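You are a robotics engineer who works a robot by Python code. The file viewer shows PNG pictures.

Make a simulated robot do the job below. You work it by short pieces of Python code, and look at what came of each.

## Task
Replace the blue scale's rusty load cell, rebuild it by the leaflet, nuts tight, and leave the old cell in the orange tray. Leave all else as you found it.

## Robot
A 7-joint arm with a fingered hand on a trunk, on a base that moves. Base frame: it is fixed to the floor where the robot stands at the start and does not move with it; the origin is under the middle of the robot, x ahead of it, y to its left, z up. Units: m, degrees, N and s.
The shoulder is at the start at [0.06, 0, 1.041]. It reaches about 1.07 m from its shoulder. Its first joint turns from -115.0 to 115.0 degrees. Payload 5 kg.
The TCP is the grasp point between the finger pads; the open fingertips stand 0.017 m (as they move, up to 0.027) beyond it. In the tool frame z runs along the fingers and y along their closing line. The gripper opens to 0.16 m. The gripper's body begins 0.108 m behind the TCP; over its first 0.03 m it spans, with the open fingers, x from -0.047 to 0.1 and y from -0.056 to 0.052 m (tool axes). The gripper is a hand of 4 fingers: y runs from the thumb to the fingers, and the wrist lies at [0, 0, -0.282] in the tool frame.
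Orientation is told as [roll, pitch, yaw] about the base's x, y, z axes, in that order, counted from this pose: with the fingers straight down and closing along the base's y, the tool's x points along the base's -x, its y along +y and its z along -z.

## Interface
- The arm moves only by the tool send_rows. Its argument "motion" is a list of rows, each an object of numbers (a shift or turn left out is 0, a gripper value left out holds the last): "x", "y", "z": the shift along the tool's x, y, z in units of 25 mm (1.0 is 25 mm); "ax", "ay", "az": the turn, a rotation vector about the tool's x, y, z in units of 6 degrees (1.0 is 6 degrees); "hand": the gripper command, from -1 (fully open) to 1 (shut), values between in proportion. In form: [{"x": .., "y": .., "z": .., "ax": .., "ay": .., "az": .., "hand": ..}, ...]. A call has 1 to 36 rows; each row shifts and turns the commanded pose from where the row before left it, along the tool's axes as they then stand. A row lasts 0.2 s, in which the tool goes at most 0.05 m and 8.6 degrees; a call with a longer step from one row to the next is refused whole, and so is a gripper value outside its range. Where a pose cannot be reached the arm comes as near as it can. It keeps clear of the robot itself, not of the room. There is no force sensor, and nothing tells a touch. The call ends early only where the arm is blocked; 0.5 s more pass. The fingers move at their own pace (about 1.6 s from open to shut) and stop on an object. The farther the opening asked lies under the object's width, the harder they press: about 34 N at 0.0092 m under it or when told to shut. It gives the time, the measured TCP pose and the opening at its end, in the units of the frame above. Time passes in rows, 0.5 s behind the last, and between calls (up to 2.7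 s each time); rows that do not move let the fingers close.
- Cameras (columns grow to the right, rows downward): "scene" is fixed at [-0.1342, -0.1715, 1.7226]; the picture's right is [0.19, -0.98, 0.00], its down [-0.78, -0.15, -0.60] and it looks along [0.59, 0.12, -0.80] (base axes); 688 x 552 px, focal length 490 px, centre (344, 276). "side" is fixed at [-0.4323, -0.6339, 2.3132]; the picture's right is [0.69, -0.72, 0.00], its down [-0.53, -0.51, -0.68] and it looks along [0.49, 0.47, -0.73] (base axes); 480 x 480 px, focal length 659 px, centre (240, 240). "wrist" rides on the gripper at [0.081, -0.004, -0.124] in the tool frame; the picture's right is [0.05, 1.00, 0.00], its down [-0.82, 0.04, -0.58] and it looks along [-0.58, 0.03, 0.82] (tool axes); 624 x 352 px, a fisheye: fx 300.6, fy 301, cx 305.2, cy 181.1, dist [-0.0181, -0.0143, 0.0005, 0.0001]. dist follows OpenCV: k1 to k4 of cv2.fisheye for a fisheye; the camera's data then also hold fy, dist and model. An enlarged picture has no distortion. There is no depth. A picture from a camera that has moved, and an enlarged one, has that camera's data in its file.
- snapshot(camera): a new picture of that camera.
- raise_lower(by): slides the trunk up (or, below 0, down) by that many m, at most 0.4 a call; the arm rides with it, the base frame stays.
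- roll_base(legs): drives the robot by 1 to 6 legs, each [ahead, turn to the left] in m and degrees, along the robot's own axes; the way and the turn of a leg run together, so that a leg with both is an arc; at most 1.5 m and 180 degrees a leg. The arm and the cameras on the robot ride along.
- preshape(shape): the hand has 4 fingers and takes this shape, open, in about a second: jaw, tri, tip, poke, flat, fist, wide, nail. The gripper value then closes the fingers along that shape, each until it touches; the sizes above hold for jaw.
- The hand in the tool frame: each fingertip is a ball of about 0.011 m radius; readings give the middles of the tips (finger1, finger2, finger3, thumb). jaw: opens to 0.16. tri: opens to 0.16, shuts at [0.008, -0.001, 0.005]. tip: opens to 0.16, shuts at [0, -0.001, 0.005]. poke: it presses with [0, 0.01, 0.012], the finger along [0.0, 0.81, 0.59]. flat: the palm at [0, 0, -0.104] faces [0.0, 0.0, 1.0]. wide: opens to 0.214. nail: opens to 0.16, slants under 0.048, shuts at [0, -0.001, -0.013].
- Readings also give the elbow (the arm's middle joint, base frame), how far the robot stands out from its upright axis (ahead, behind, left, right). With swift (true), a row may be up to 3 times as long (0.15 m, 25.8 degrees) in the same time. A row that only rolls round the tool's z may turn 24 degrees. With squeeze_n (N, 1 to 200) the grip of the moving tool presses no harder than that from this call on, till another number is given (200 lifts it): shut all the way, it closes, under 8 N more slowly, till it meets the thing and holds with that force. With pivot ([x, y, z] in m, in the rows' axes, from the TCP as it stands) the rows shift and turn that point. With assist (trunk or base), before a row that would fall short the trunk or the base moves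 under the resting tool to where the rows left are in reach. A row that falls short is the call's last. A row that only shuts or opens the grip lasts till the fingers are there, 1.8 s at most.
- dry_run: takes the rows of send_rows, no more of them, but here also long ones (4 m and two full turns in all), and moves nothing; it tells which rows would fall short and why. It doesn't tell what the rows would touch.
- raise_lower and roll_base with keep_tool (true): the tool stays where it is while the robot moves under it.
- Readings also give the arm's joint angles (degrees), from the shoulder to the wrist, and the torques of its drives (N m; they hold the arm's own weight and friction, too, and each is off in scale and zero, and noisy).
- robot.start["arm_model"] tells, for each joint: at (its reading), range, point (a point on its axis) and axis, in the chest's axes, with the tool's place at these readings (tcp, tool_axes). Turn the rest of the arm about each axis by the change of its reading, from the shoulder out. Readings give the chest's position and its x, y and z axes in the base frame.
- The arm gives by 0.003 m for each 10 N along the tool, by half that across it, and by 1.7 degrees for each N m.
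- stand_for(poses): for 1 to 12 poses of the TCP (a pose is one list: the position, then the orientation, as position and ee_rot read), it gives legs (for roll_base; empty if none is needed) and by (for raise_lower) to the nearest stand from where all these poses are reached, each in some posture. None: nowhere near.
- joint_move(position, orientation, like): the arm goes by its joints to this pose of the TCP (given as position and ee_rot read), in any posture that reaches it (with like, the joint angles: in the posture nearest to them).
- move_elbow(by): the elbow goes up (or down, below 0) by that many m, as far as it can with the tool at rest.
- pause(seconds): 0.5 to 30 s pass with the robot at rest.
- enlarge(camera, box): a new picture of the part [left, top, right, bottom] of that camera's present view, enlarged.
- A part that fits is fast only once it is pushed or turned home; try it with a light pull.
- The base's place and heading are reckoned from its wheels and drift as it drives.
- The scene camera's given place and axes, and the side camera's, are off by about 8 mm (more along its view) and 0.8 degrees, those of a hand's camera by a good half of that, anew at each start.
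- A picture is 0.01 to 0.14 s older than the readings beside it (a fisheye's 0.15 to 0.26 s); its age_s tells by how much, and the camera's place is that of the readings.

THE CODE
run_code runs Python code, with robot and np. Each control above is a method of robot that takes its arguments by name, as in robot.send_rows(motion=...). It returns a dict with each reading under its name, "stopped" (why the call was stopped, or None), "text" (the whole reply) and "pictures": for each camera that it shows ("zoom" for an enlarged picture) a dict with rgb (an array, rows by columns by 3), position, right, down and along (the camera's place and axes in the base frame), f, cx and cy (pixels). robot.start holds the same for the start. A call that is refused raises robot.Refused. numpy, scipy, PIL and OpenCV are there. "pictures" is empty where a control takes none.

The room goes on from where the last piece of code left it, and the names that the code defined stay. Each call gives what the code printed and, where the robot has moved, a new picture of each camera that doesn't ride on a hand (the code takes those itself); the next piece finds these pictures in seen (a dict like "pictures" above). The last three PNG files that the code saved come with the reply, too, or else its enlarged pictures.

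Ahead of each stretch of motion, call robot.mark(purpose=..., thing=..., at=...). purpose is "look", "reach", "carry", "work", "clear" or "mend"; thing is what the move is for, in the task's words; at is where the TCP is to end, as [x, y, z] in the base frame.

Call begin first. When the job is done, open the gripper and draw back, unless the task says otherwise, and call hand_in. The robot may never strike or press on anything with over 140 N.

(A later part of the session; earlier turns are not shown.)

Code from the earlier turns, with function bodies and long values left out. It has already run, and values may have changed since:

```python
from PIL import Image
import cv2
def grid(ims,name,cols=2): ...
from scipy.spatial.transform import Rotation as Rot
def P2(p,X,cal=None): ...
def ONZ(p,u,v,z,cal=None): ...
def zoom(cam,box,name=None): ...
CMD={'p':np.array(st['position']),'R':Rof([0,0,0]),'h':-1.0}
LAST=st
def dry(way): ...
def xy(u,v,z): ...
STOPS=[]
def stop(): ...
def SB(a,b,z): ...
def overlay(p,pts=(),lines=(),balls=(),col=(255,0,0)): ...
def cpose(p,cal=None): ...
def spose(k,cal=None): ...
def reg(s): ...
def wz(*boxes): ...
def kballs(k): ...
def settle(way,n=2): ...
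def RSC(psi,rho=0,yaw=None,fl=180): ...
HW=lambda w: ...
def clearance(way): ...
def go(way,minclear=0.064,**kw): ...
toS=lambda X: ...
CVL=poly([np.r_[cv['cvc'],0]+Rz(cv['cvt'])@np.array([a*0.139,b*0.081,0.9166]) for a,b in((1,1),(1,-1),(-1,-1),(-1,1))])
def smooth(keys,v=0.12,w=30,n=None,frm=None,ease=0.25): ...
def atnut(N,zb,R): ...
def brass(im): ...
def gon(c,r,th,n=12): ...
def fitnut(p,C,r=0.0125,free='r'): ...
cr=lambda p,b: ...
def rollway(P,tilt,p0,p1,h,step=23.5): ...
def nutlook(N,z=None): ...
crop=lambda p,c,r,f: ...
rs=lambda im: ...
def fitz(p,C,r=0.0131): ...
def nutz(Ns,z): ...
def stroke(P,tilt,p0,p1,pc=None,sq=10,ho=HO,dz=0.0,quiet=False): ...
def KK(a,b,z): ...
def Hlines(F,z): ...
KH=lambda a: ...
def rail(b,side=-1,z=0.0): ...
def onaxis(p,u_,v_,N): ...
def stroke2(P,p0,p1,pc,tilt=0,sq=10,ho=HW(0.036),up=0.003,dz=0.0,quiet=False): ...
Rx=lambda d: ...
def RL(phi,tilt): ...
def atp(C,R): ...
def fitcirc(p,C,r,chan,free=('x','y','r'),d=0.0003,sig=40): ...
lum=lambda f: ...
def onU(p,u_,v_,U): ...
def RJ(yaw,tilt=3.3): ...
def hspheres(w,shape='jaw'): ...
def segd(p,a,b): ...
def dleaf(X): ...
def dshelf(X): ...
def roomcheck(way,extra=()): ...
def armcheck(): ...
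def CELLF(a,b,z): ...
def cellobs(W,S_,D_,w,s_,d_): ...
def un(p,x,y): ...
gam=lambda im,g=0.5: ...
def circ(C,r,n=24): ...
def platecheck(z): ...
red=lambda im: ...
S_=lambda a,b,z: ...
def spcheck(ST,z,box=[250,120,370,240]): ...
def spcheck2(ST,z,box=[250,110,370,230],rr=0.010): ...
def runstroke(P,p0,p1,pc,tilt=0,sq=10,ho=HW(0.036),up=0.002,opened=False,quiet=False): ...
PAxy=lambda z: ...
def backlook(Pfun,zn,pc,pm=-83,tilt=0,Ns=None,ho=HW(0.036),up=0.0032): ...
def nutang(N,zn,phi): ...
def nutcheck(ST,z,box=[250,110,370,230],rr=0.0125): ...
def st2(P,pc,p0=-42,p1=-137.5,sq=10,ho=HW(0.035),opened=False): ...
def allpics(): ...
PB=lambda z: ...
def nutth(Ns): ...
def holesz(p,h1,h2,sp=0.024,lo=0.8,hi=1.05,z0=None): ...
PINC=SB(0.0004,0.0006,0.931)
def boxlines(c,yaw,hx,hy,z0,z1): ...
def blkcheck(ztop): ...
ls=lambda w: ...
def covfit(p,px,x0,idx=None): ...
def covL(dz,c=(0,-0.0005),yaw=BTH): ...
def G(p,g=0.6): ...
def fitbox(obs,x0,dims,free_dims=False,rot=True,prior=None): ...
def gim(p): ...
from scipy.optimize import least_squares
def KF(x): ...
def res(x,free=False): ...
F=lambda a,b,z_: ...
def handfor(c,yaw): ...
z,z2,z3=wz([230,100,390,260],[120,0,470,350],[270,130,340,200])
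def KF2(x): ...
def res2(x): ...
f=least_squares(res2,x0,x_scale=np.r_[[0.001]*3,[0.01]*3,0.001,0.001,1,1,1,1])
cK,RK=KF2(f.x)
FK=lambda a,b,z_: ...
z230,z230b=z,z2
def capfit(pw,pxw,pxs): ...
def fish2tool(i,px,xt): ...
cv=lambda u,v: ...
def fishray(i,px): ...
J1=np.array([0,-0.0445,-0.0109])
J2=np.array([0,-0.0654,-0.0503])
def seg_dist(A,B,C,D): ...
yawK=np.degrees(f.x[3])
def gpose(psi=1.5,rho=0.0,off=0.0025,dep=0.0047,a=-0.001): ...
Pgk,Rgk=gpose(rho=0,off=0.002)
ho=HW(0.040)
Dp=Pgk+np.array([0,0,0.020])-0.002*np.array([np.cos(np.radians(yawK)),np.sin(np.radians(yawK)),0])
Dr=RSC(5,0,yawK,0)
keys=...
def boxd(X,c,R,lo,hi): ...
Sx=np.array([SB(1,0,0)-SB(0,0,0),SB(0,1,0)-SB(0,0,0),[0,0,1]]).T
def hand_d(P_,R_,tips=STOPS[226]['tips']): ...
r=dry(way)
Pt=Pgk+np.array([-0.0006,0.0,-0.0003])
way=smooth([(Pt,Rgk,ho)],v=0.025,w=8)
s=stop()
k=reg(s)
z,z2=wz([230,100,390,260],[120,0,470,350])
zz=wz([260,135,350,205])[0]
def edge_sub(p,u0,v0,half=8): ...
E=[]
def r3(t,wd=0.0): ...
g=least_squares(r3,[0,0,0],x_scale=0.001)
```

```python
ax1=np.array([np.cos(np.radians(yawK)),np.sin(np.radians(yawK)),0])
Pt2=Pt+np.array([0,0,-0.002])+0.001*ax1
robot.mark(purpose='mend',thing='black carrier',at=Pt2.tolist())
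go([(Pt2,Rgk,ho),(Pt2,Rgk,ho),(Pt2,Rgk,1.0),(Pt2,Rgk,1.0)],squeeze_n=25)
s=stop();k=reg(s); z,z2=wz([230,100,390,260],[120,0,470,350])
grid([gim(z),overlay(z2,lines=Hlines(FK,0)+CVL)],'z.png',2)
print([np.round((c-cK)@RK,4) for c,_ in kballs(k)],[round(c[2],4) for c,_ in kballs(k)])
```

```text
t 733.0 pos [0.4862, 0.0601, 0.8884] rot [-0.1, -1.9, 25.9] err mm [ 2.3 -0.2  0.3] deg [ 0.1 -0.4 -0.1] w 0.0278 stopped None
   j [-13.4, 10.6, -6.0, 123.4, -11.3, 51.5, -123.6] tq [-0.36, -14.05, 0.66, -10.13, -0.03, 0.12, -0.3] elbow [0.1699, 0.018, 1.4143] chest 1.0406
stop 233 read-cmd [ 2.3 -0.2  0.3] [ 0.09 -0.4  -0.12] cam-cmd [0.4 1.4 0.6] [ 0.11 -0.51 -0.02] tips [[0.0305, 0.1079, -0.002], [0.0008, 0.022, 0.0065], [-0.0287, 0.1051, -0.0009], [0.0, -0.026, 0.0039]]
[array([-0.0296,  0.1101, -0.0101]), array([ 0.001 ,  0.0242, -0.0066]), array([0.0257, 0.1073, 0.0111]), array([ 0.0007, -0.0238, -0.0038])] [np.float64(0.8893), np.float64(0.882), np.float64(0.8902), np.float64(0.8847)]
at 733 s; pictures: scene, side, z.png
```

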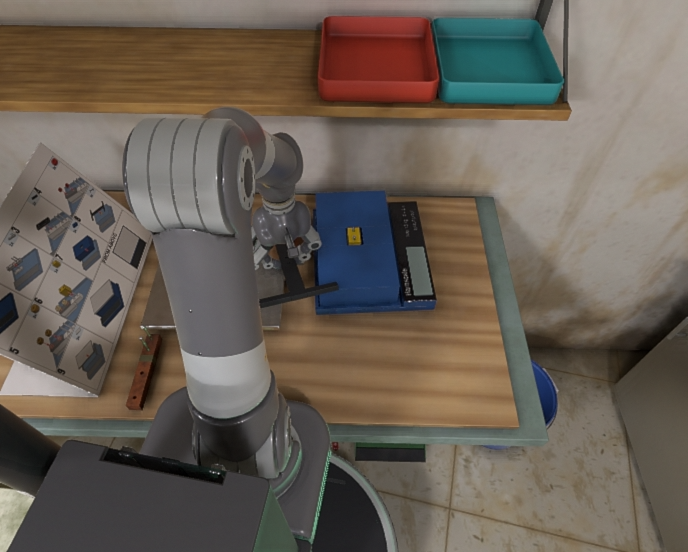

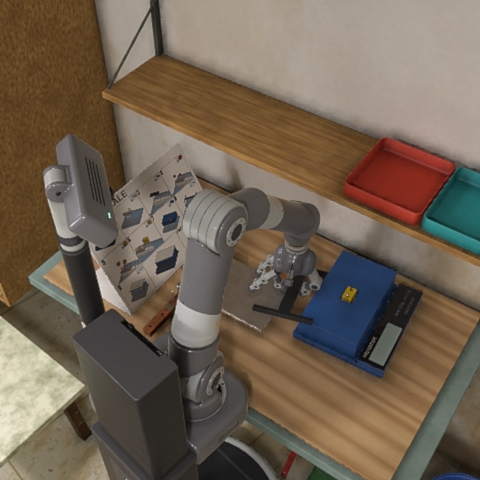

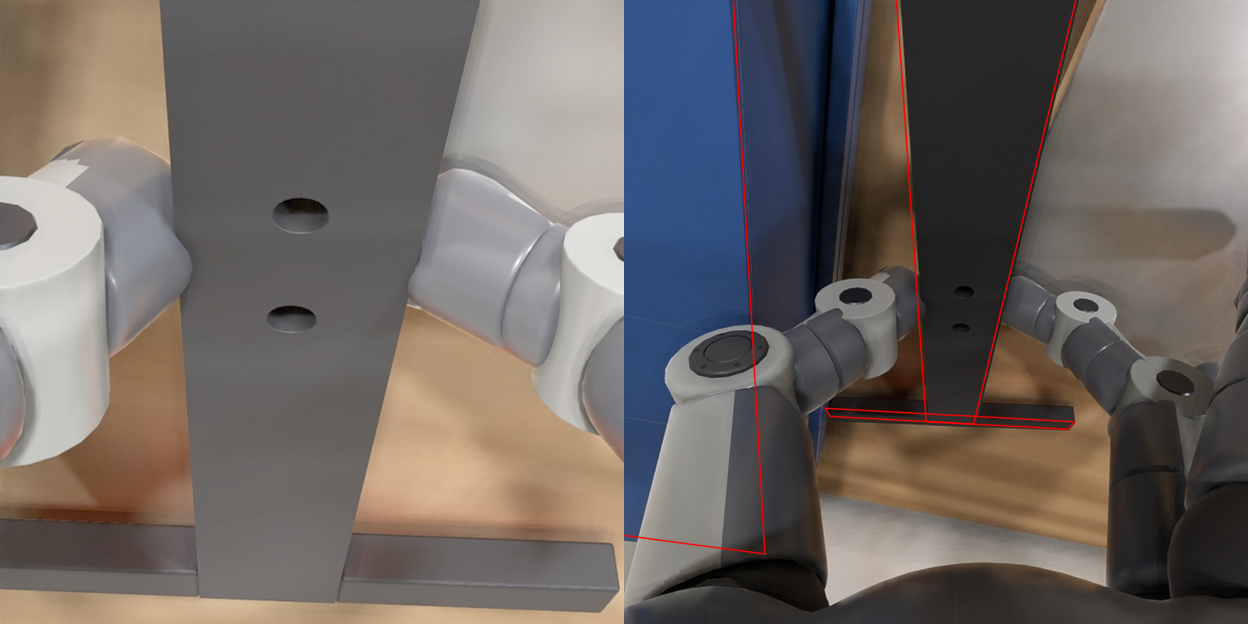

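```python
z233=z
def RP(psi,yaw=None,rho=0): return RSC(psi,rho,yawK if yaw is None else yaw,0)
Pl=Pt2+np.array([0,0,0.012])
robot.mark(purpose='carry',thing='black carrier',at=Pl.tolist())
way=[(Pt2+np.array([0,0,d]),RP(1.5+2.5*max(0,(d-0.004)/0.008)),1.0) for d in (0.0,0.001,0.0025,0.0045,0.007,0.0095,0.012,0.012)]
print(clearance(way))
go(way,squeeze_n=25)
s=stop();k=reg(s); z,z2=wz([230,100,390,260],[120,0,470,350])
grid([gim(z),z2['rgb']],'z.png',2)
```

```text
0.07139490348276194
t 734.8 pos [0.4856, 0.0609, 0.9016] rot [-0.3, -4.3, 25.8] err mm [1.7 0.6 1.5] deg [-0.1 -0.4 -0.2] w 0.0278 stopped None
   j [-13.0, 8.1, -5.9, 124.5, -10.5, 50.5, -124.0] tq [0.1, -13.4, 0.45, -10.38, 0.02, -0.01, -0.34] elbow [0.1527, 0.0167, 1.4218] chest 1.0406
stop 234 read-cmd [1.7 0.6 1.5] [-0.14 -0.4  -0.24] cam-cmd [1.9 0.6 0.8] [-0.07 -0.34 -0.04] tips [[0.0298, 0.0961, 0.004], [0.0005, 0.0232, 0.0055], [-0.0302, 0.0941, 0.0038], [0.0, -0.026, 0.0039]]
at 735 s; pictures: scene, side, z.png
```

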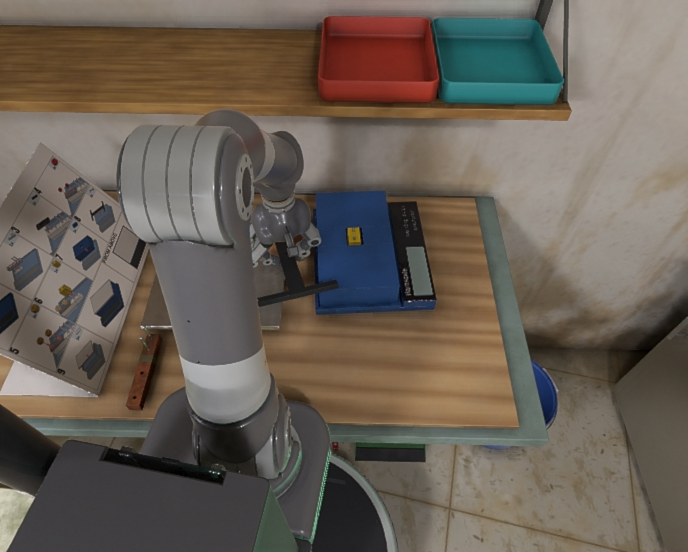

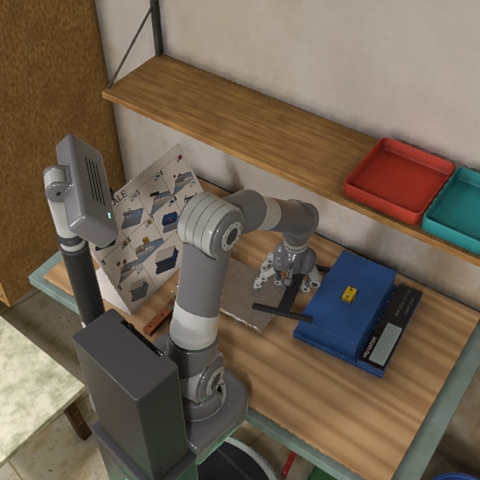

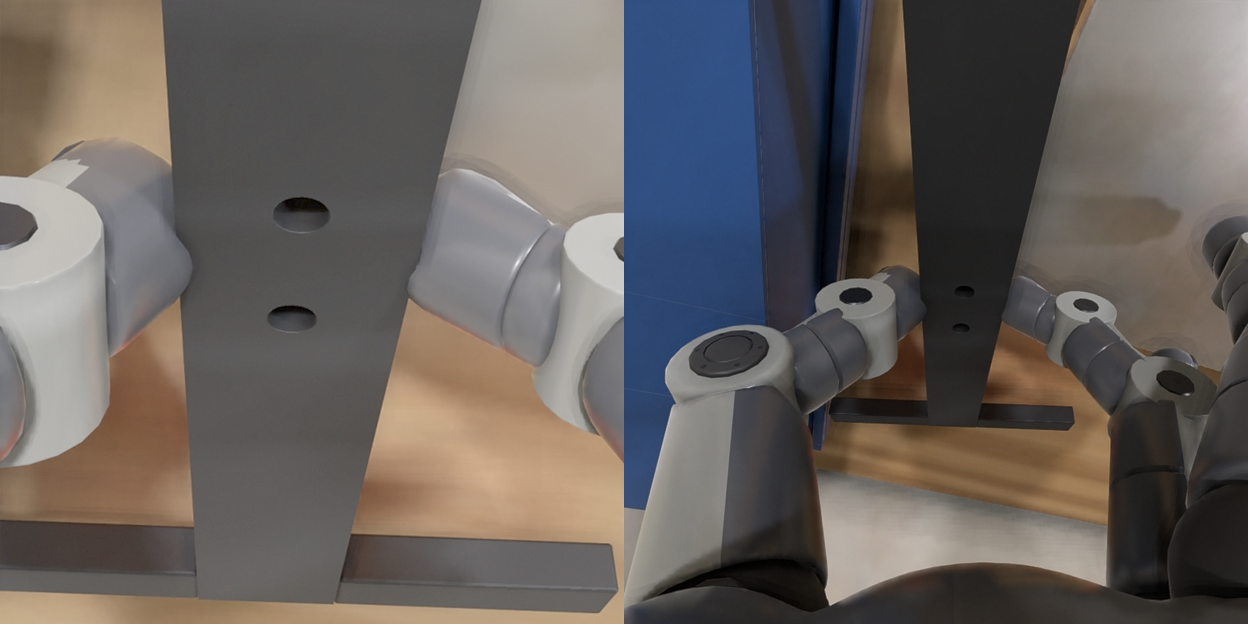

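```python
print('pin from stop 230',np.round(toS(ONZ(z3,242,52,0.931)),4))
AA1,AA0,BB1=0.1339,0.1189,0.0795
def fitK(k,z,z2,pts,E,x0):
    def r_(x):
        c,R=KF2(x); out=[]
        for p,X,px,w_ in pts: out+=list(w_*(P2(p,c+R@np.array(X))-np.array(px)))
        for y,px in E:
            A=P2(z,c+R@[-0.04,y,0]);B=P2(z,c+R@[0.08,y,0]); d=(B-A)/np.linalg.norm(B-A); e=np.array(px)-A; out.append(e[0]*d[1]-e[1]*d[0])
        return np.array(out)
    g=least_squares(r_,x0,x_scale=np.r_[[0.001]*3,[0.01]*3]); c,R=KF2(g.x); ph,Rh=spose(k)
    print('K',np.round(g.x[:3],4),np.round(np.degrees(g.x[3:]),2),'in hand',np.round(Rh.T@(c-ph),4),'rms %.2f'%np.sqrt(np.mean(g.fun**2)))
    return g,(Rh.T@(c-ph),Rh.T@R)
E=[]
for v0,ul,ur in [(10,163,478),(60,166,466),(110,170,454),(370,186,390),(420,189,378),(490,193,361)]:
    E.append((-0.016,(edge_sub(z,ul,v0),v0+0.5))); E.append((0.016,(edge_sub(z,ur,v0,6),v0+0.5)))
print([round(e[1][0],1) for e in E])
pts=[(z,(-0.012,0,0),(301.5,215.5),2),(z,(0.012,0,0),(292.5,319),2),(z,(AA1,-0.016,0),(199,598),0.7),(z,(AA1,0.016,0),(335,602),0.7),(z,(AA1,BB1,0),(600,612),0.5),(z,(AA0,BB1,0),(617,592),0.5),(z,(AA0,BB1,-0.012),(611,545),0.5),(z2,(AA1,-BB1,0),(212,421),0.7),(z2,(AA0,-BB1,-0.012),(211,397),0.7)]
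g,K_in=fitK(k,z,z2,pts,E,np.r_[cK+[0,0,0.012],f.x[3:6]]); print(np.round(g.fun,1))
c_,R_=KF2(g.x); print([np.round((c-c_)@R_,4) for c,_ in kballs(k)])
z234,E234,pts234=z,E,pts
def handK(c,yaw,pit=0):
    Rk=Rot.from_euler('ZYX',[yaw,pit,0],degrees=True).as_matrix(); R=Rk@K_in[1].T; return np.asarray(c)-R@K_in[0],R
c0=c_.copy()
Kpre=np.array([PINC[0],PINC[1],0.951])
keys=[(*handK(c0+[0,0.001,0.022],26,11),1.0),(*handK(np.r_[c0[:2]+[0.004,-0.003],0.951],24.5,1.5),1.0),(*handK(np.r_[c0[:2]*0.6+Kpre[:2]*0.4,0.958],19,0),1.0),(*handK(Kpre,13.7,0),1.0)]
way=smooth(keys,v=0.07,w=14)
print(len(way),clearance(way))
def carrier_pts(P_,R__):
    L_=[(a,b,-0.012) for a in(AA1,AA0,-AA0,-AA1) for b in np.linspace(-BB1,BB1,17)]+[(a,b,-0.012) for a in np.linspace(-0.12,0.12,25) for b in (-0.016,0,0.016)]
    return P_+(K_in[0]+np.array(L_)@K_in[1].T)@R__.T
for P_,R__,h_ in way:
    C=carrier_pts(P_,R__); nail=P_+R__@[0,-0.033,0.004]-[0,0,0.017]
    print(np.round(toS(P_),3),'cover %.4f pins %.4f nail-pins %.4f'%(min(boxd(X,SB(0,0,0),Sx,(-0.14,-0.082,0.8),(0.14,0.081,0.9166)) for X in C),min(boxd(X,SB(0,0,0),Sx,(-0.016,-0.004,0.8),(0.016,0.004,0.931)) for X in C),boxd(nail,SB(0,0,0),Sx,(-0.016,-0.004,0.8),(0.016,0.004,0.931))))
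```

```text
pin from stop 230 [0.0125 0.0013 0.931 ]
[np.float64(162.1), np.float64(479.2), np.float64(165.2), np.float64(467.0), np.float64(168.3), np.float64(454.7), np.float64(184.3), np.float64(390.8), np.float64(187.9), np.float64(378.4), np.float64(191.8), np.float64(363.7)]
K [0.4876 0.0607 0.901 ] [26.12 17.32 -0.77] in hand [-0.0016 -0.001   0.0004] rms 0.68
[ 0.   0.1 -0.5  0.1  0.2 -0.3 -0.3  0.7  0.2  0.8  1.   0.1  0.5 -1.4
 -1.3  0.2 -1.5 -0.8 -0.1  0.2 -0.2  0.1 -0.2  0.1 -0.6 -0.4 -0.2 -0.7
 -0.6  1.7]
[array([-0.0273,  0.0974, -0.0139]), array([ 0.0001,  0.0242, -0.0053]), array([0.0284, 0.0948, 0.0083]), array([-0.0003, -0.025 , -0.0041])]
22 0.07452060525614622
[-0.037  0.147  0.901] cover 0.0086 pins 0.1150 nail-pins 0.1120
[-0.037  0.148  0.904] cover 0.0098 pins 0.1157 nail-pins 0.1123
[-0.037  0.148  0.908] cover 0.0117 pins 0.1169 nail-pins 0.1126
[-0.036  0.148  0.914] cover 0.0128 pins 0.1183 nail-pins 0.1129
[-0.035  0.148  0.922] cover 0.0130 pins 0.1196 nail-pins 0.1129
[-0.034  0.148  0.931] cover 0.0119 pins 0.1201 nail-pins 0.1123
[-0.034  0.147  0.94 ] cover 0.0101 pins 0.1198 nail-pins 0.1111
[-0.033  0.145  0.948] cover 0.0148 pins 0.1189 nail-pins 0.1093
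[-0.032  0.142  0.952] cover 0.0208 pins 0.1166 nail-pins 0.1061
[-0.03   0.132  0.954] cover 0.0236 pins 0.1089 nail-pins 0.0959
[-0.027  0.116  0.956] cover 0.0265 pins 0.0970 nail-pins 0.0802
[-0.024  0.1    0.958] cover 0.0285 pins 0.0803 nail-pins 0.0633
[-0.021  0.085  0.958] cover 0.0294 pins 0.0661 nail-pins 0.0487
[-0.018  0.072  0.958] cover 0.0293 pins 0.0530 nail-pins 0.0354
[-0.015  0.058  0.957] cover 0.0289 pins 0.0401 nail-pins 0.0221
[-0.012  0.045  0.956] cover 0.0282 pins 0.0276 nail-pins 0.0092
[-0.009  0.032  0.955] cover 0.0270 pins 0.0166 nail-pins 0.0034
[-0.006  0.021  0.954] cover 0.0257 pins 0.0113 nail-pins 0.0082
[-0.004  0.012  0.953] cover 0.0244 pins 0.0101 nail-pins 0.0165
[-0.002  0.006  0.952] cover 0.0234 pins 0.0091 nail-pins 0.0225
[-0.002  0.003  0.951] cover 0.0226 pins 0.0082 nail-pins 0.0262
[-0.001  0.002  0.951] cover 0.0224 pins 0.0080 nail-pins 0.0274
at 735 s; pictures: none, as the robot has not moved
```

```python
Pp,Rp=handK(Kpre,13.7,0)
keys=[(*handK(c0+[0,0.002,0.022],26,11),1.0),(*handK(np.r_[c0[:2]+[0.004,-0.002],0.953],24.5,1.5),1.0),(*handK(np.r_[c0[:2]*0.3+Kpre[:2]*0.7,0.962],16.5,0),1.0),(Pp-[0.0005,0.0008,0],Rp,1.0)]
way=smooth(keys,v=0.07,w=14)
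mm=[(min(boxd(X,SB(0,0,0),Sx,(-0.14,-0.082,0.8),(0.14,0.081,0.9166)) for X in carrier_pts(P_,R__)),boxd(P_+R__@[0,-0.033,0.004]-[0,0,0.017],SB(0,0,0),Sx,(-0.016,-0.004,0.8),(0.016,0.004,0.931))) for P_,R__,_ in way]
print(len(way),clearance(way),np.min(mm,0))
r=dry(way)
if 'every row' in r['text']:
    robot.mark(purpose='carry',thing='black carrier',at=Pp.tolist())
    go(settle(way,1),squeeze_n=25)
    s=stop();k=reg(s); z,z2=wz([230,100,390,260],[120,0,470,350])
    grid([gim(z),overlay(z2,lines=CVL)],'z.png',2)
```

```text
22 0.07452545073818095 [0.00860665 0.00810737]
every row is in reach
fingertips at the last pose, as now bent (base frame): [[0.506, 0.014, 0.938], [0.551, -0.05, 0.947], [0.561, 0.025, 0.96], [0.562, -0.098, 0.948]]
t 739.8 pos [0.5543, -0.0718, 0.9525] rot [0.5, -21.8, 13.3] err mm [0.8 1.4 1.7] deg [-0.1 -0.2  0.1] w 0.0279 stopped None
   j [-1.7, 4.9, -16.4, 123.2, 10.6, 40.2, -143.7] tq [-0.8, -12.45, 0.41, -11.74, 0.27, -0.34, -0.21] elbow [0.1317, -0.007, 1.4221] chest 1.0406
stop 235 read-cmd [0.8 1.4 1.7] [-0.08 -0.22  0.09] cam-cmd [0.3 1.  1.2] [-0.17 -0.19  0.12] tips [[0.0298, 0.0961, 0.004], [0.0005, 0.0232, 0.0055], [-0.0302, 0.0941, 0.0038], [0.0, -0.026, 0.0039]]
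at 740 s; pictures: scene, side, z.png
```

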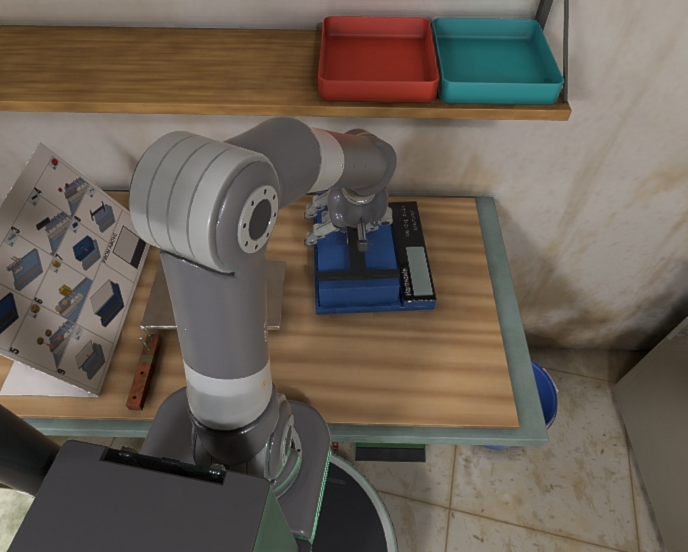

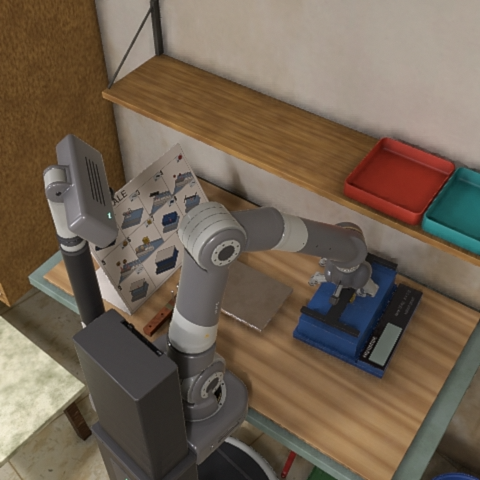

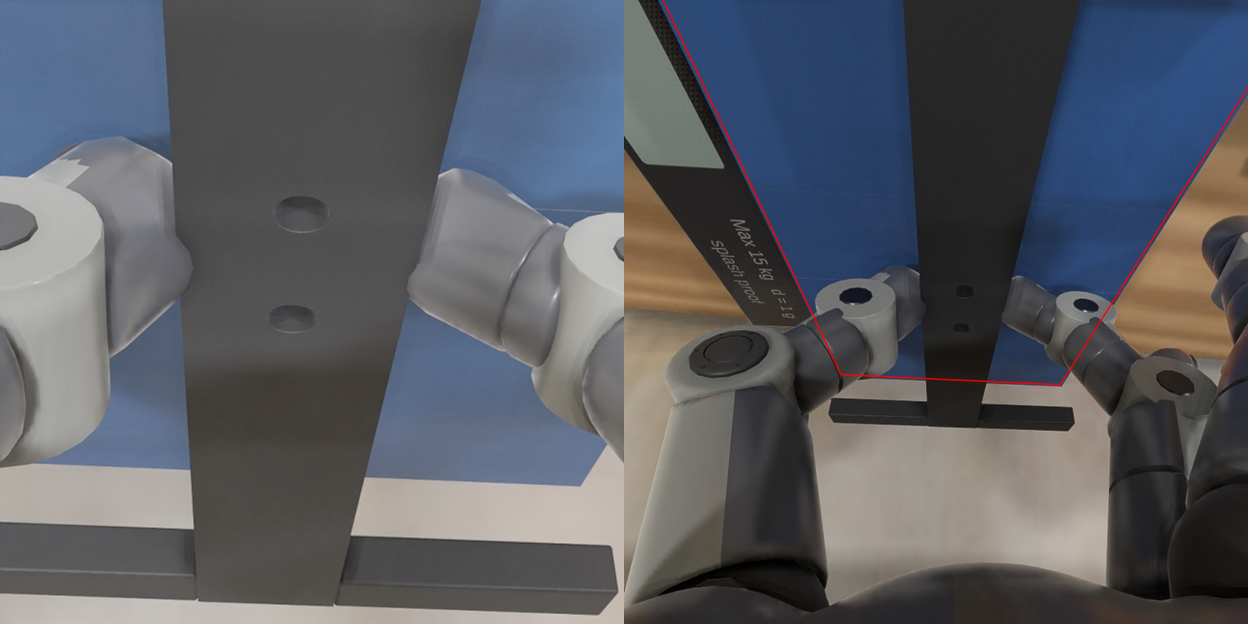

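```python
zl,zr=wz([130,40,290,200],[350,40,510,200])
grid([gim(zl),gim(zr),gim(z230b)],'z.png',3)
E=[]
for v0,ul,ur in [(10,163,478),(60,166,466),(110,170,454),(370,186,390),(420,189,378),(490,193,361)]:
    E.append((-0.016,(edge_sub(z,ul,v0),v0+0.5))); E.append((0.016,(edge_sub(z,ur,v0,6),v0+0.5)))
pts=[(z,(-0.012,0,0),(301.5,214.5),2),(z,(0.012,0,0),(292.5,319),2),(z,(AA1,-0.016,0),(199,600),0.7),(z,(AA1,0.016,0),(335,604),0.7),(z,(AA1,BB1,0),(600,614),0.5),(z,(AA0,BB1,0),(617,594),0.5),(z,(AA0,BB1,-0.012),(611,547),0.5),(z2,(AA1,-BB1,0),(211,421),0.7),(z2,(AA0,-BB1,-0.012),(210,398),0.7)]
g,K_in2=fitK(k,z,z2,pts,E,np.r_[Kpre,np.radians([13.7,0,0])]); print('carrier in scale frame',toS(g.x[:3]),'pins',toS(PINC))
for px in [(152,24),(372,34),(300,333),(250,333)]: print('opening 230',np.round(toS(ONZ(z230,*px,0.9166)),4))
for v0,ul,ur in [(20,123,526),(100,130,513),(200,139,496),(280,146,483)]:
    a,b=edge_sub(z230b,ul,v0,6),edge_sub(z230b,ur,v0,6); print('sides 230',np.round(toS(ONZ(z230b,a,v0+.5,0.9166)),4),np.round(toS(ONZ(z230b,b,v0+.5,0.9166)),4))
for px in [(30,464),(185,469),(375,477),(581,486)]: print('far edge now',np.round(toS(ONZ(z,*px,0.9166)),4))
print('seam now',np.round(toS(ONZ(z,560,210,0.9166)),4))
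```

```text
K [ 0.5558 -0.0725  0.9524] [13.75 -0.41 -0.16] in hand [-0.0015 -0.001   0.0004] rms 0.58
carrier in scale frame [5.000e-04 1.000e-03 9.524e-01] pins [4.00e-04 6.00e-04 9.31e-01]
opening 230 [0.0269 0.0173 0.9166]
opening 230 [ 0.0272 -0.0187  0.9166]
opening 230 [-0.025  -0.0099  0.9166]
opening 230 [-2.500e-02 -9.000e-04  9.166e-01]
sides 230 [0.0982 0.081  0.9166] [ 0.1174 -0.0826  0.9166]
sides 230 [0.0716 0.0811 0.9166] [ 0.0869 -0.0827  0.9166]
sides 230 [0.034  0.0809 0.9166] [ 0.0438 -0.0827  0.9166]
sides 230 [-5.000e-04  8.070e-02  9.166e-01] [ 0.0043 -0.0826  0.9166]
far edge now [ 0.1429 -0.0619  0.9166]
far edge now [ 0.1417 -0.0218  0.9166]
far edge now [0.1413 0.0276 0.9166]
far edge now [0.1411 0.0815 0.9166]
seam now [0.0286 0.0477 0.9166]
at 740 s; pictures: z.png
```

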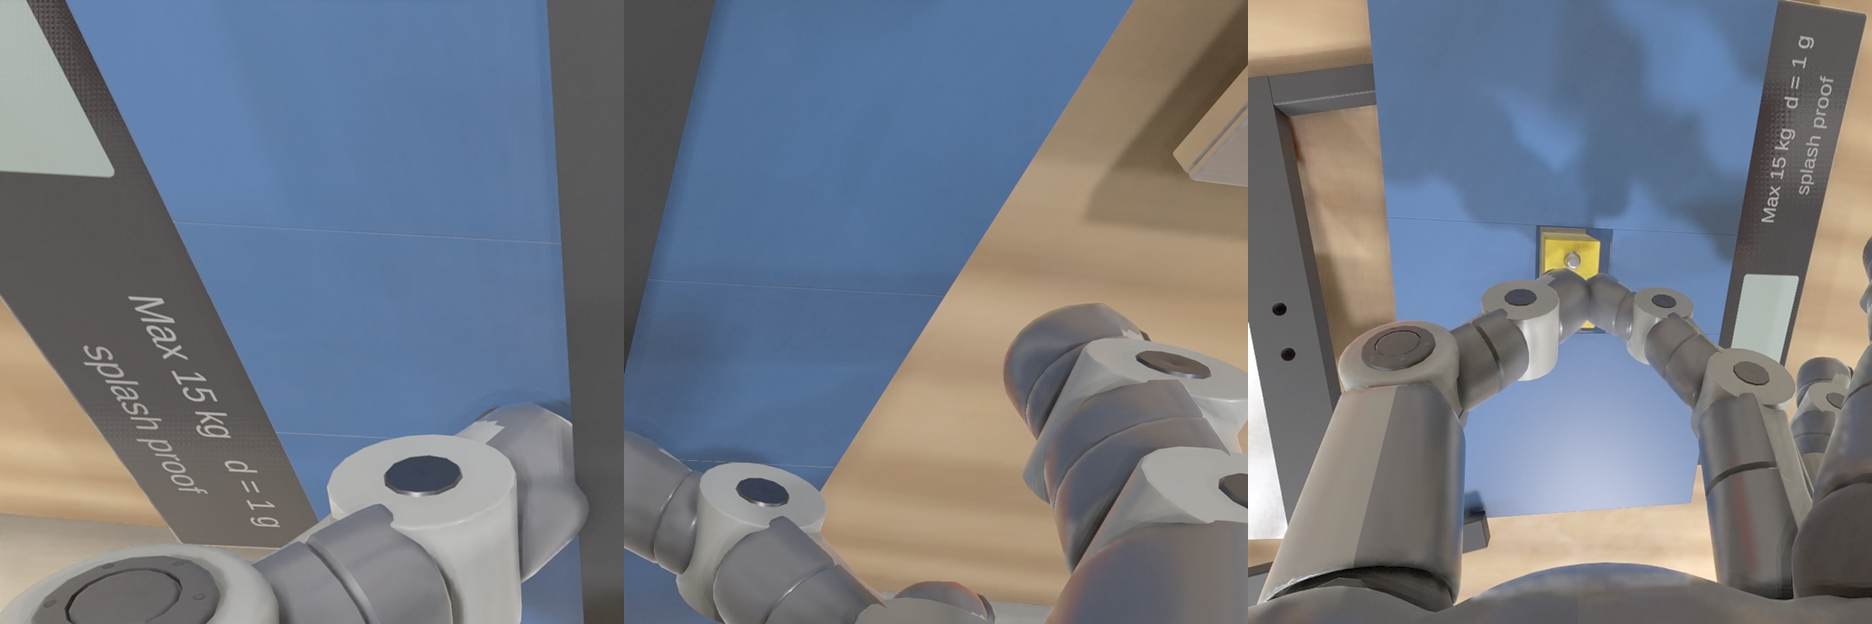

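```python
M=[(zl,(175,222),'a',-0.025),(zl,(560,243),'a',-0.025),(zl,(278,432),'a',0.027),(zl,(380,438),'a',0.027),(zr,(26,280),'a',-0.025),(zr,(318,297),'a',-0.025),(zr,(73,459),'a',0.027),(zr,(207,467),'a',0.027),
(zl,(64,0),'b',-0.0827),(zl,(175,222),'b',-0.0827),(zl,(278,432),'b',-0.0827),(zr,(511,0),'b',0.0809),(zr,(318,297),'b',0.0809),(zr,(207,467),'b',0.0809)]
for p,px,ax_n,val in M: print(ax_n,val,np.round(toS(ONZ(p,*px,0.9166))[:2],4))
for sc in (1.0,0.995,0.99):
    def rr(t): return [ (toS(ONZ(p,*px,0.9166+t[2]))[0 if ax_n=='a' else 1]-t[0 if ax_n=='a' else 1]-val*sc) for p,px,ax_n,val in M]
    q_=least_squares(rr,[0,0,0],x_scale=0.001); print(sc,'scale offset as seen',np.round(q_.x,4),'rms',np.round(np.std(q_.fun),5),'-> pins at',np.round(q_.x[:2]+[0.0005,0.0013],4),'carrier',np.round(toS(g.x[:3])[:2],4))
print(toS(cpose(z)[0]))
```

```text
a -0.025 [-0.0234 -0.0826]
a -0.025 [-0.0235 -0.0199]
a 0.027 [ 0.0291 -0.0823]
a 0.027 [ 0.0294 -0.0609]
a -0.025 [-0.0235  0.0258]
a -0.025 [-0.0234  0.0813]
a 0.027 [0.0281 0.0476]
a 0.027 [0.0285 0.0805]
b -0.0827 [-0.0578 -0.083 ]
b -0.0827 [-0.0234 -0.0826]
b -0.0827 [ 0.0291 -0.0823]
b 0.0809 [-0.0742  0.0819]
b 0.0809 [-0.0234  0.0813]
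b 0.0809 [0.0285 0.0805]
1.0 scale offset as seen [0.0017 0.0002 0.    ] rms 0.00042 -> pins at [0.0022 0.0015] carrier [0.0005 0.001 ]
0.995 scale offset as seen [0.0017 0.0002 0.    ] rms 0.00057 -> pins at [0.0022 0.0015] carrier [0.0005 0.001 ]
0.99 scale offset as seen [0.0017 0.0002 0.    ] rms 0.00079 -> pins at [0.0022 0.0015] carrier [0.0005 0.001 ]
[-0.1219 -0.003   1.0397]
at 740 s; pictures: none, as the robot has not moved
```

```python
da=SB(1,0,0)-SB(0,0,0); db=SB(0,1,0)-SB(0,0,0)
tq0=np.array(LAST['joint torques'])
Pc=CMD['p']+0.0007*da+0.0004*db
zK=g.x[2]
P1=Pc+np.array([0,0,0.940-zK+0.001])
robot.mark(purpose='carry',thing='black carrier',at=P1.tolist())
way=[(Pc+(P1-Pc)*t,Rp,1.0) for t in (0.15,0.4,0.6,0.75,0.88,1,1)]
go(way,squeeze_n=25)
s=stop();k=reg(s); z,z2,zl,zr=wz([230,100,390,260],[120,0,470,350],[130,40,290,200],[350,40,510,200])
grid([gim(z),gim(zl),gim(zr)],'z.png',3)
zd=zoom('side',[310,265,385,340]); zs=zoom('scene',[315,205,400,290]); grid([gim(zs),gim(zd)],'z2.png',2)
```

```text
t 741.5 pos [0.5523, -0.0722, 0.9413] rot [0.5, -21.8, 13.3] err mm [-1.7  0.4  1.9] deg [-0.1 -0.2  0.1] w 0.0279 stopped None
   j [-1.4, 5.7, -16.2, 124.0, 12.4, 38.4, -144.5] tq [-0.43, -12.91, 0.48, -12.0, 0.16, -0.18, -0.23] elbow [0.1364, -0.0097, 1.423] chest 1.0406
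stop 236 read-cmd [-1.7  0.4  1.9] [-0.08 -0.22  0.09] cam-cmd [-0.4  1.   0.3] [-0.2  -0.24  0.13] tips [[0.0298, 0.0961, 0.004], [0.0005, 0.0232, 0.0055], [-0.0302, 0.0941, 0.0038], [0.0, -0.026, 0.0039]]
at 742 s; pictures: scene, side, z.png, z2.png
```

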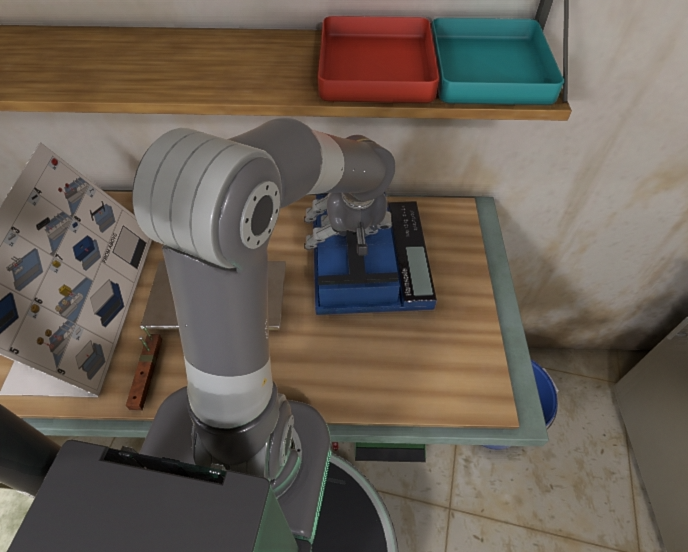

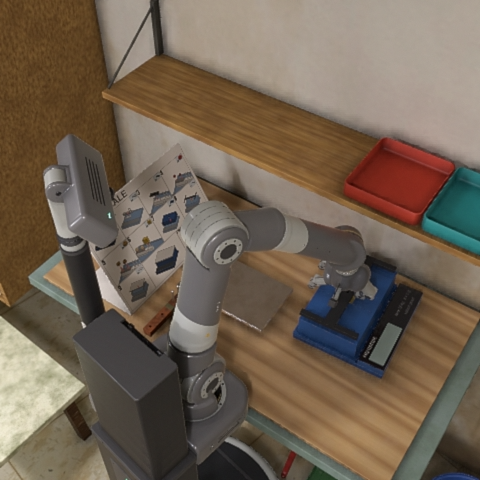

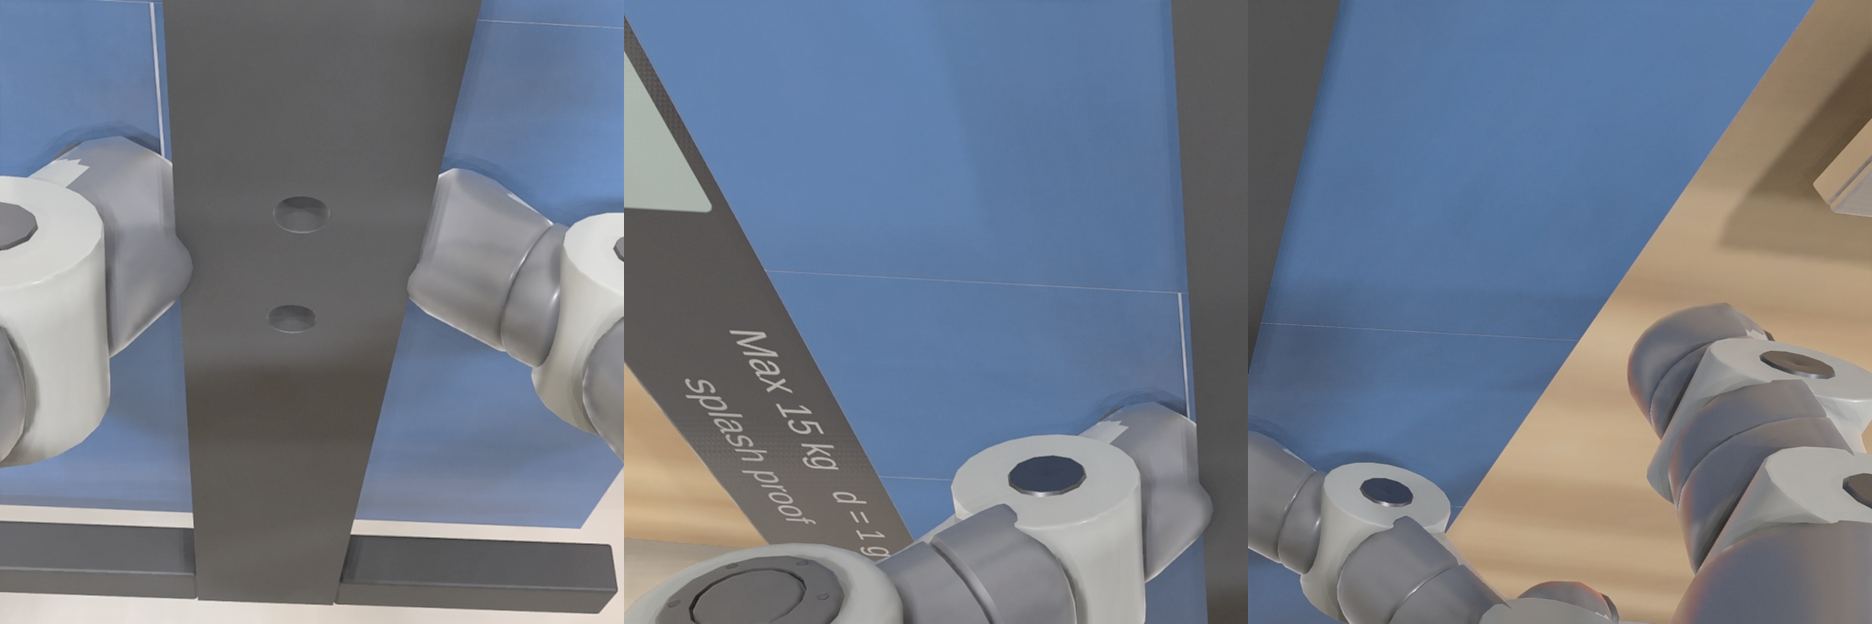

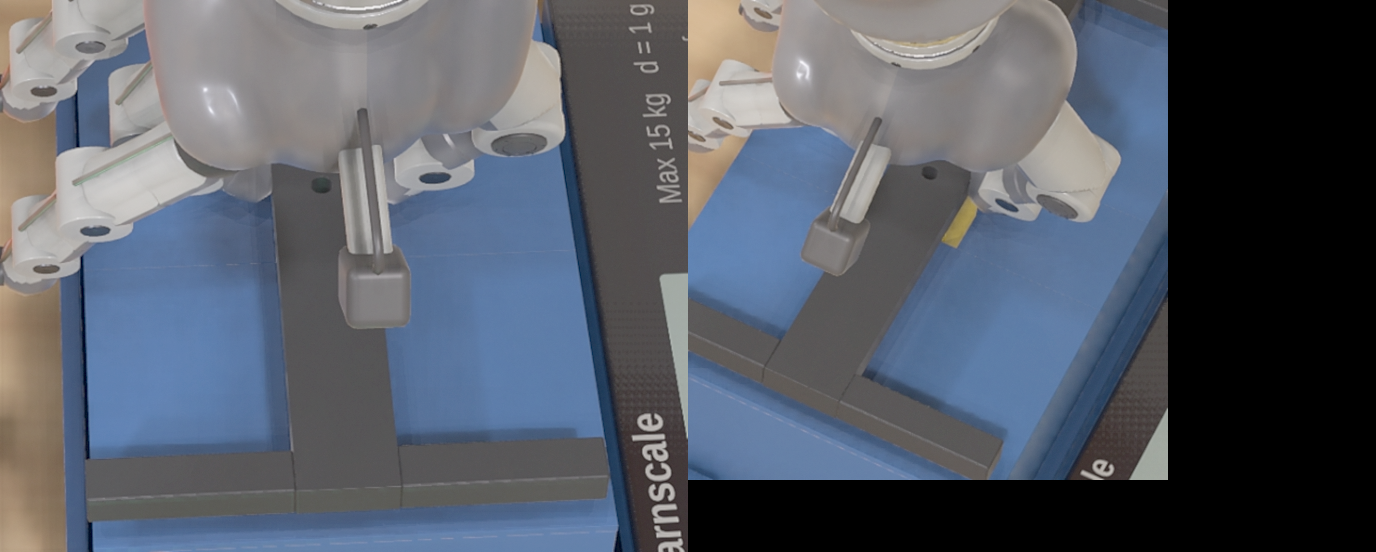

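```python
def kpos(k): ph,Rh=spose(k); return ph+Rh@K_in2[0]
print('carrier',toS(kpos(k)))
M=[(zl,(142,270),'a',-0.025),(zl,(556,293),'a',-0.025),(zl,(254,477),'a',0.027),(zr,(15,323),'a',-0.025),(zr,(330,341),'a',-0.025),(zl,(142,270),'b',-0.0827),(zl,(254,477),'b',-0.0827),(zr,(567,0),'b',0.0809),(zr,(330,341),'b',0.0809)]
for p,px,ax_n,val in M: print(ax_n,val,np.round(toS(ONZ(p,*px,0.9166))[:2],4))
P2_=P1+np.array([0,0,-0.0038])+0.0004*da
robot.mark(purpose='carry',thing='black carrier',at=P2_.tolist())
go([(P1+(P2_-P1)*t,Rp,1.0) for t in (0.35,0.7,1,1)],squeeze_n=25)
s=stop();k=reg(s); z,z2,zl,zr=wz([230,100,390,260],[120,0,470,350],[130,40,290,200],[350,40,510,200])
print('carrier',toS(kpos(k)))
grid([gim(z),gim(zl),gim(zr)],'z.png',3)
zd=zoom('side',[310,265,385,340]); zs=zoom('scene',[315,205,400,290]); grid([gim(zs),gim(zd)],'z2.png',2)
```

```text
carrier [-5.000e-04  1.300e-03  9.406e-01]
a -0.025 [-0.0243 -0.0836]
a -0.025 [-0.0243 -0.0191]
a 0.027 [ 0.0286 -0.084 ]
a -0.025 [-0.0245  0.0233]
a -0.025 [-0.0244  0.0806]
b -0.0827 [-0.0243 -0.0836]
b -0.0827 [ 0.0286 -0.084 ]
b 0.0809 [-0.0802  0.0808]
b 0.0809 [-0.0244  0.0806]
t 742.4 pos [0.5552, -0.0713, 0.9388] rot [0.2, -21.8, 13.3] err mm [0.8 1.2 3.2] deg [-0.4 -0.3 -0. ] w 0.0277 stopped None
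   j [-1.4, 6.0, -16.1, 124.2, 12.7, 37.8, -144.5] tq [-0.33, -9.6, 0.63, -9.01, 0.14, -0.1, -0.18] elbow [0.1352, -0.0099, 1.4192] chest 1.0408
stop 237 read-cmd [0.8 1.2 3.2] [-0.35 -0.29 -0.02] cam-cmd [-0.4  1.8  2. ] [-0.33 -0.44  0.15] tips [[0.0298, 0.0961, 0.004], [0.0005, 0.0232, 0.0055], [-0.0302, 0.0941, 0.0038], [-0.0002, -0.0264, 0.0028]]
carrier [0.0013 0.0018 0.9384]
at 742 s; pictures: scene, side, z.png, z2.png
```

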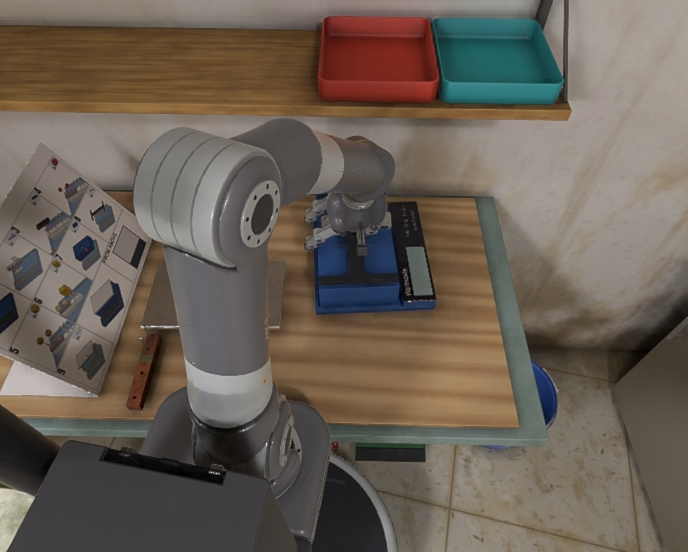

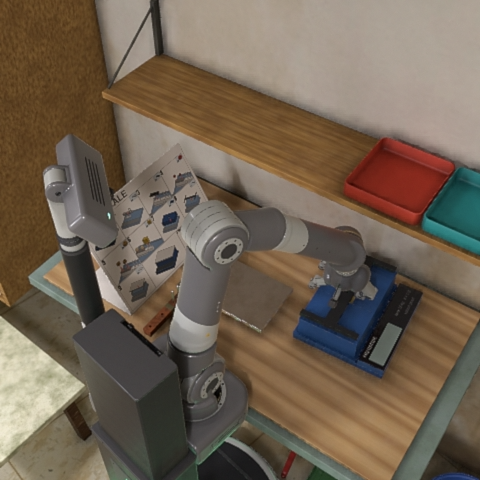

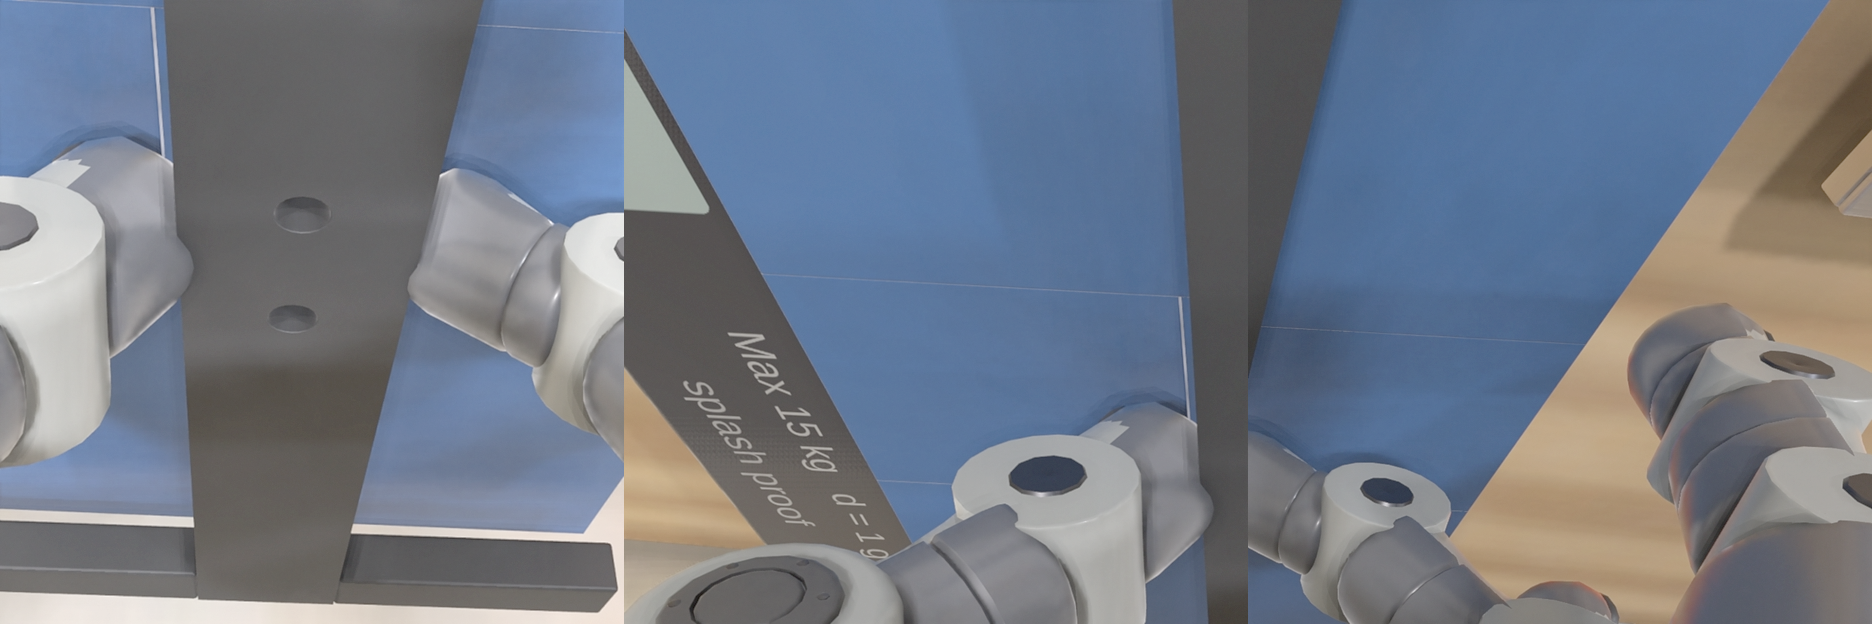

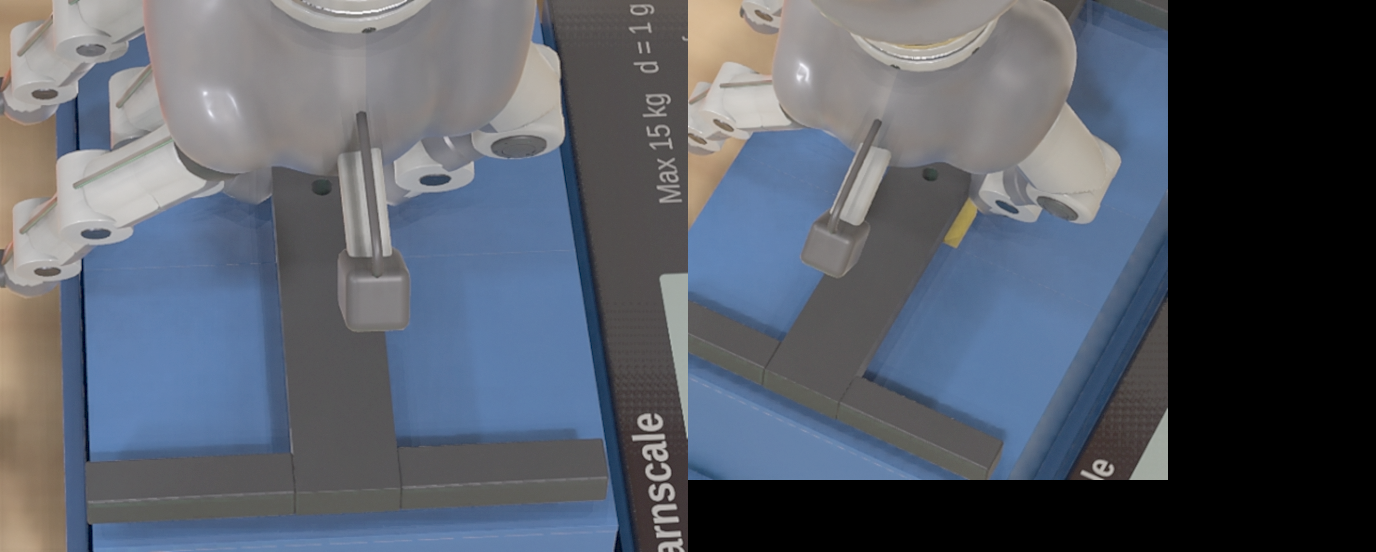

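```python
P3=P2_+np.array([0,0,0.002])
robot.mark(purpose='clear',thing='black carrier',at=P3.tolist())
ho=HW(0.046)
go([(P3,Rp,1.0),(P3,Rp,ho),(P3,Rp,ho),(P3+[0,0,0.002],Rp,ho)],squeeze_n=25)
s=stop();k=reg(s); z,z2=wz([230,100,390,260],[120,0,470,350])
FS=lambda a,b,z_:SB(0.0008+a,0.001+b,0.9327+z_)
grid([gim(z),overlay(G(z),lines=Hlines(FS,0),pts=[FS(0.012,0,0),FS(-0.012,0,0)])],'z.png',2)
zd=zoom('side',[310,265,385,340]); zs=zoom('scene',[315,205,400,290]); grid([gim(zs),gim(zd)],'z2.png',2)
```

```text
t 744.5 pos [0.5554, -0.0716, 0.9397] rot [0.5, -21.8, 13.3] err mm [1.  0.9 0.1] deg [-0.1 -0.2  0.1] w 0.0478 stopped None
   j [-1.4, 5.9, -16.1, 124.0, 12.5, 38.3, -144.6] tq [0.11, -11.58, 0.34, -10.93, 0.29, -0.03, -0.32] elbow [0.1352, -0.0099, 1.4192] chest 1.0406
stop 238 read-cmd [1.  0.9 0.1] [-0.08 -0.22  0.09] cam-cmd [-0.9  0.8  0.1] [-0.1  -0.27  0.2 ] tips [[0.0298, 0.122, -0.0113], [-0.0002, 0.0331, 0.0065], [-0.0302, 0.1236, -0.0129], [-0.0001, -0.0377, 0.0037]]
at 744 s; pictures: scene, side, z.png, z2.png
```

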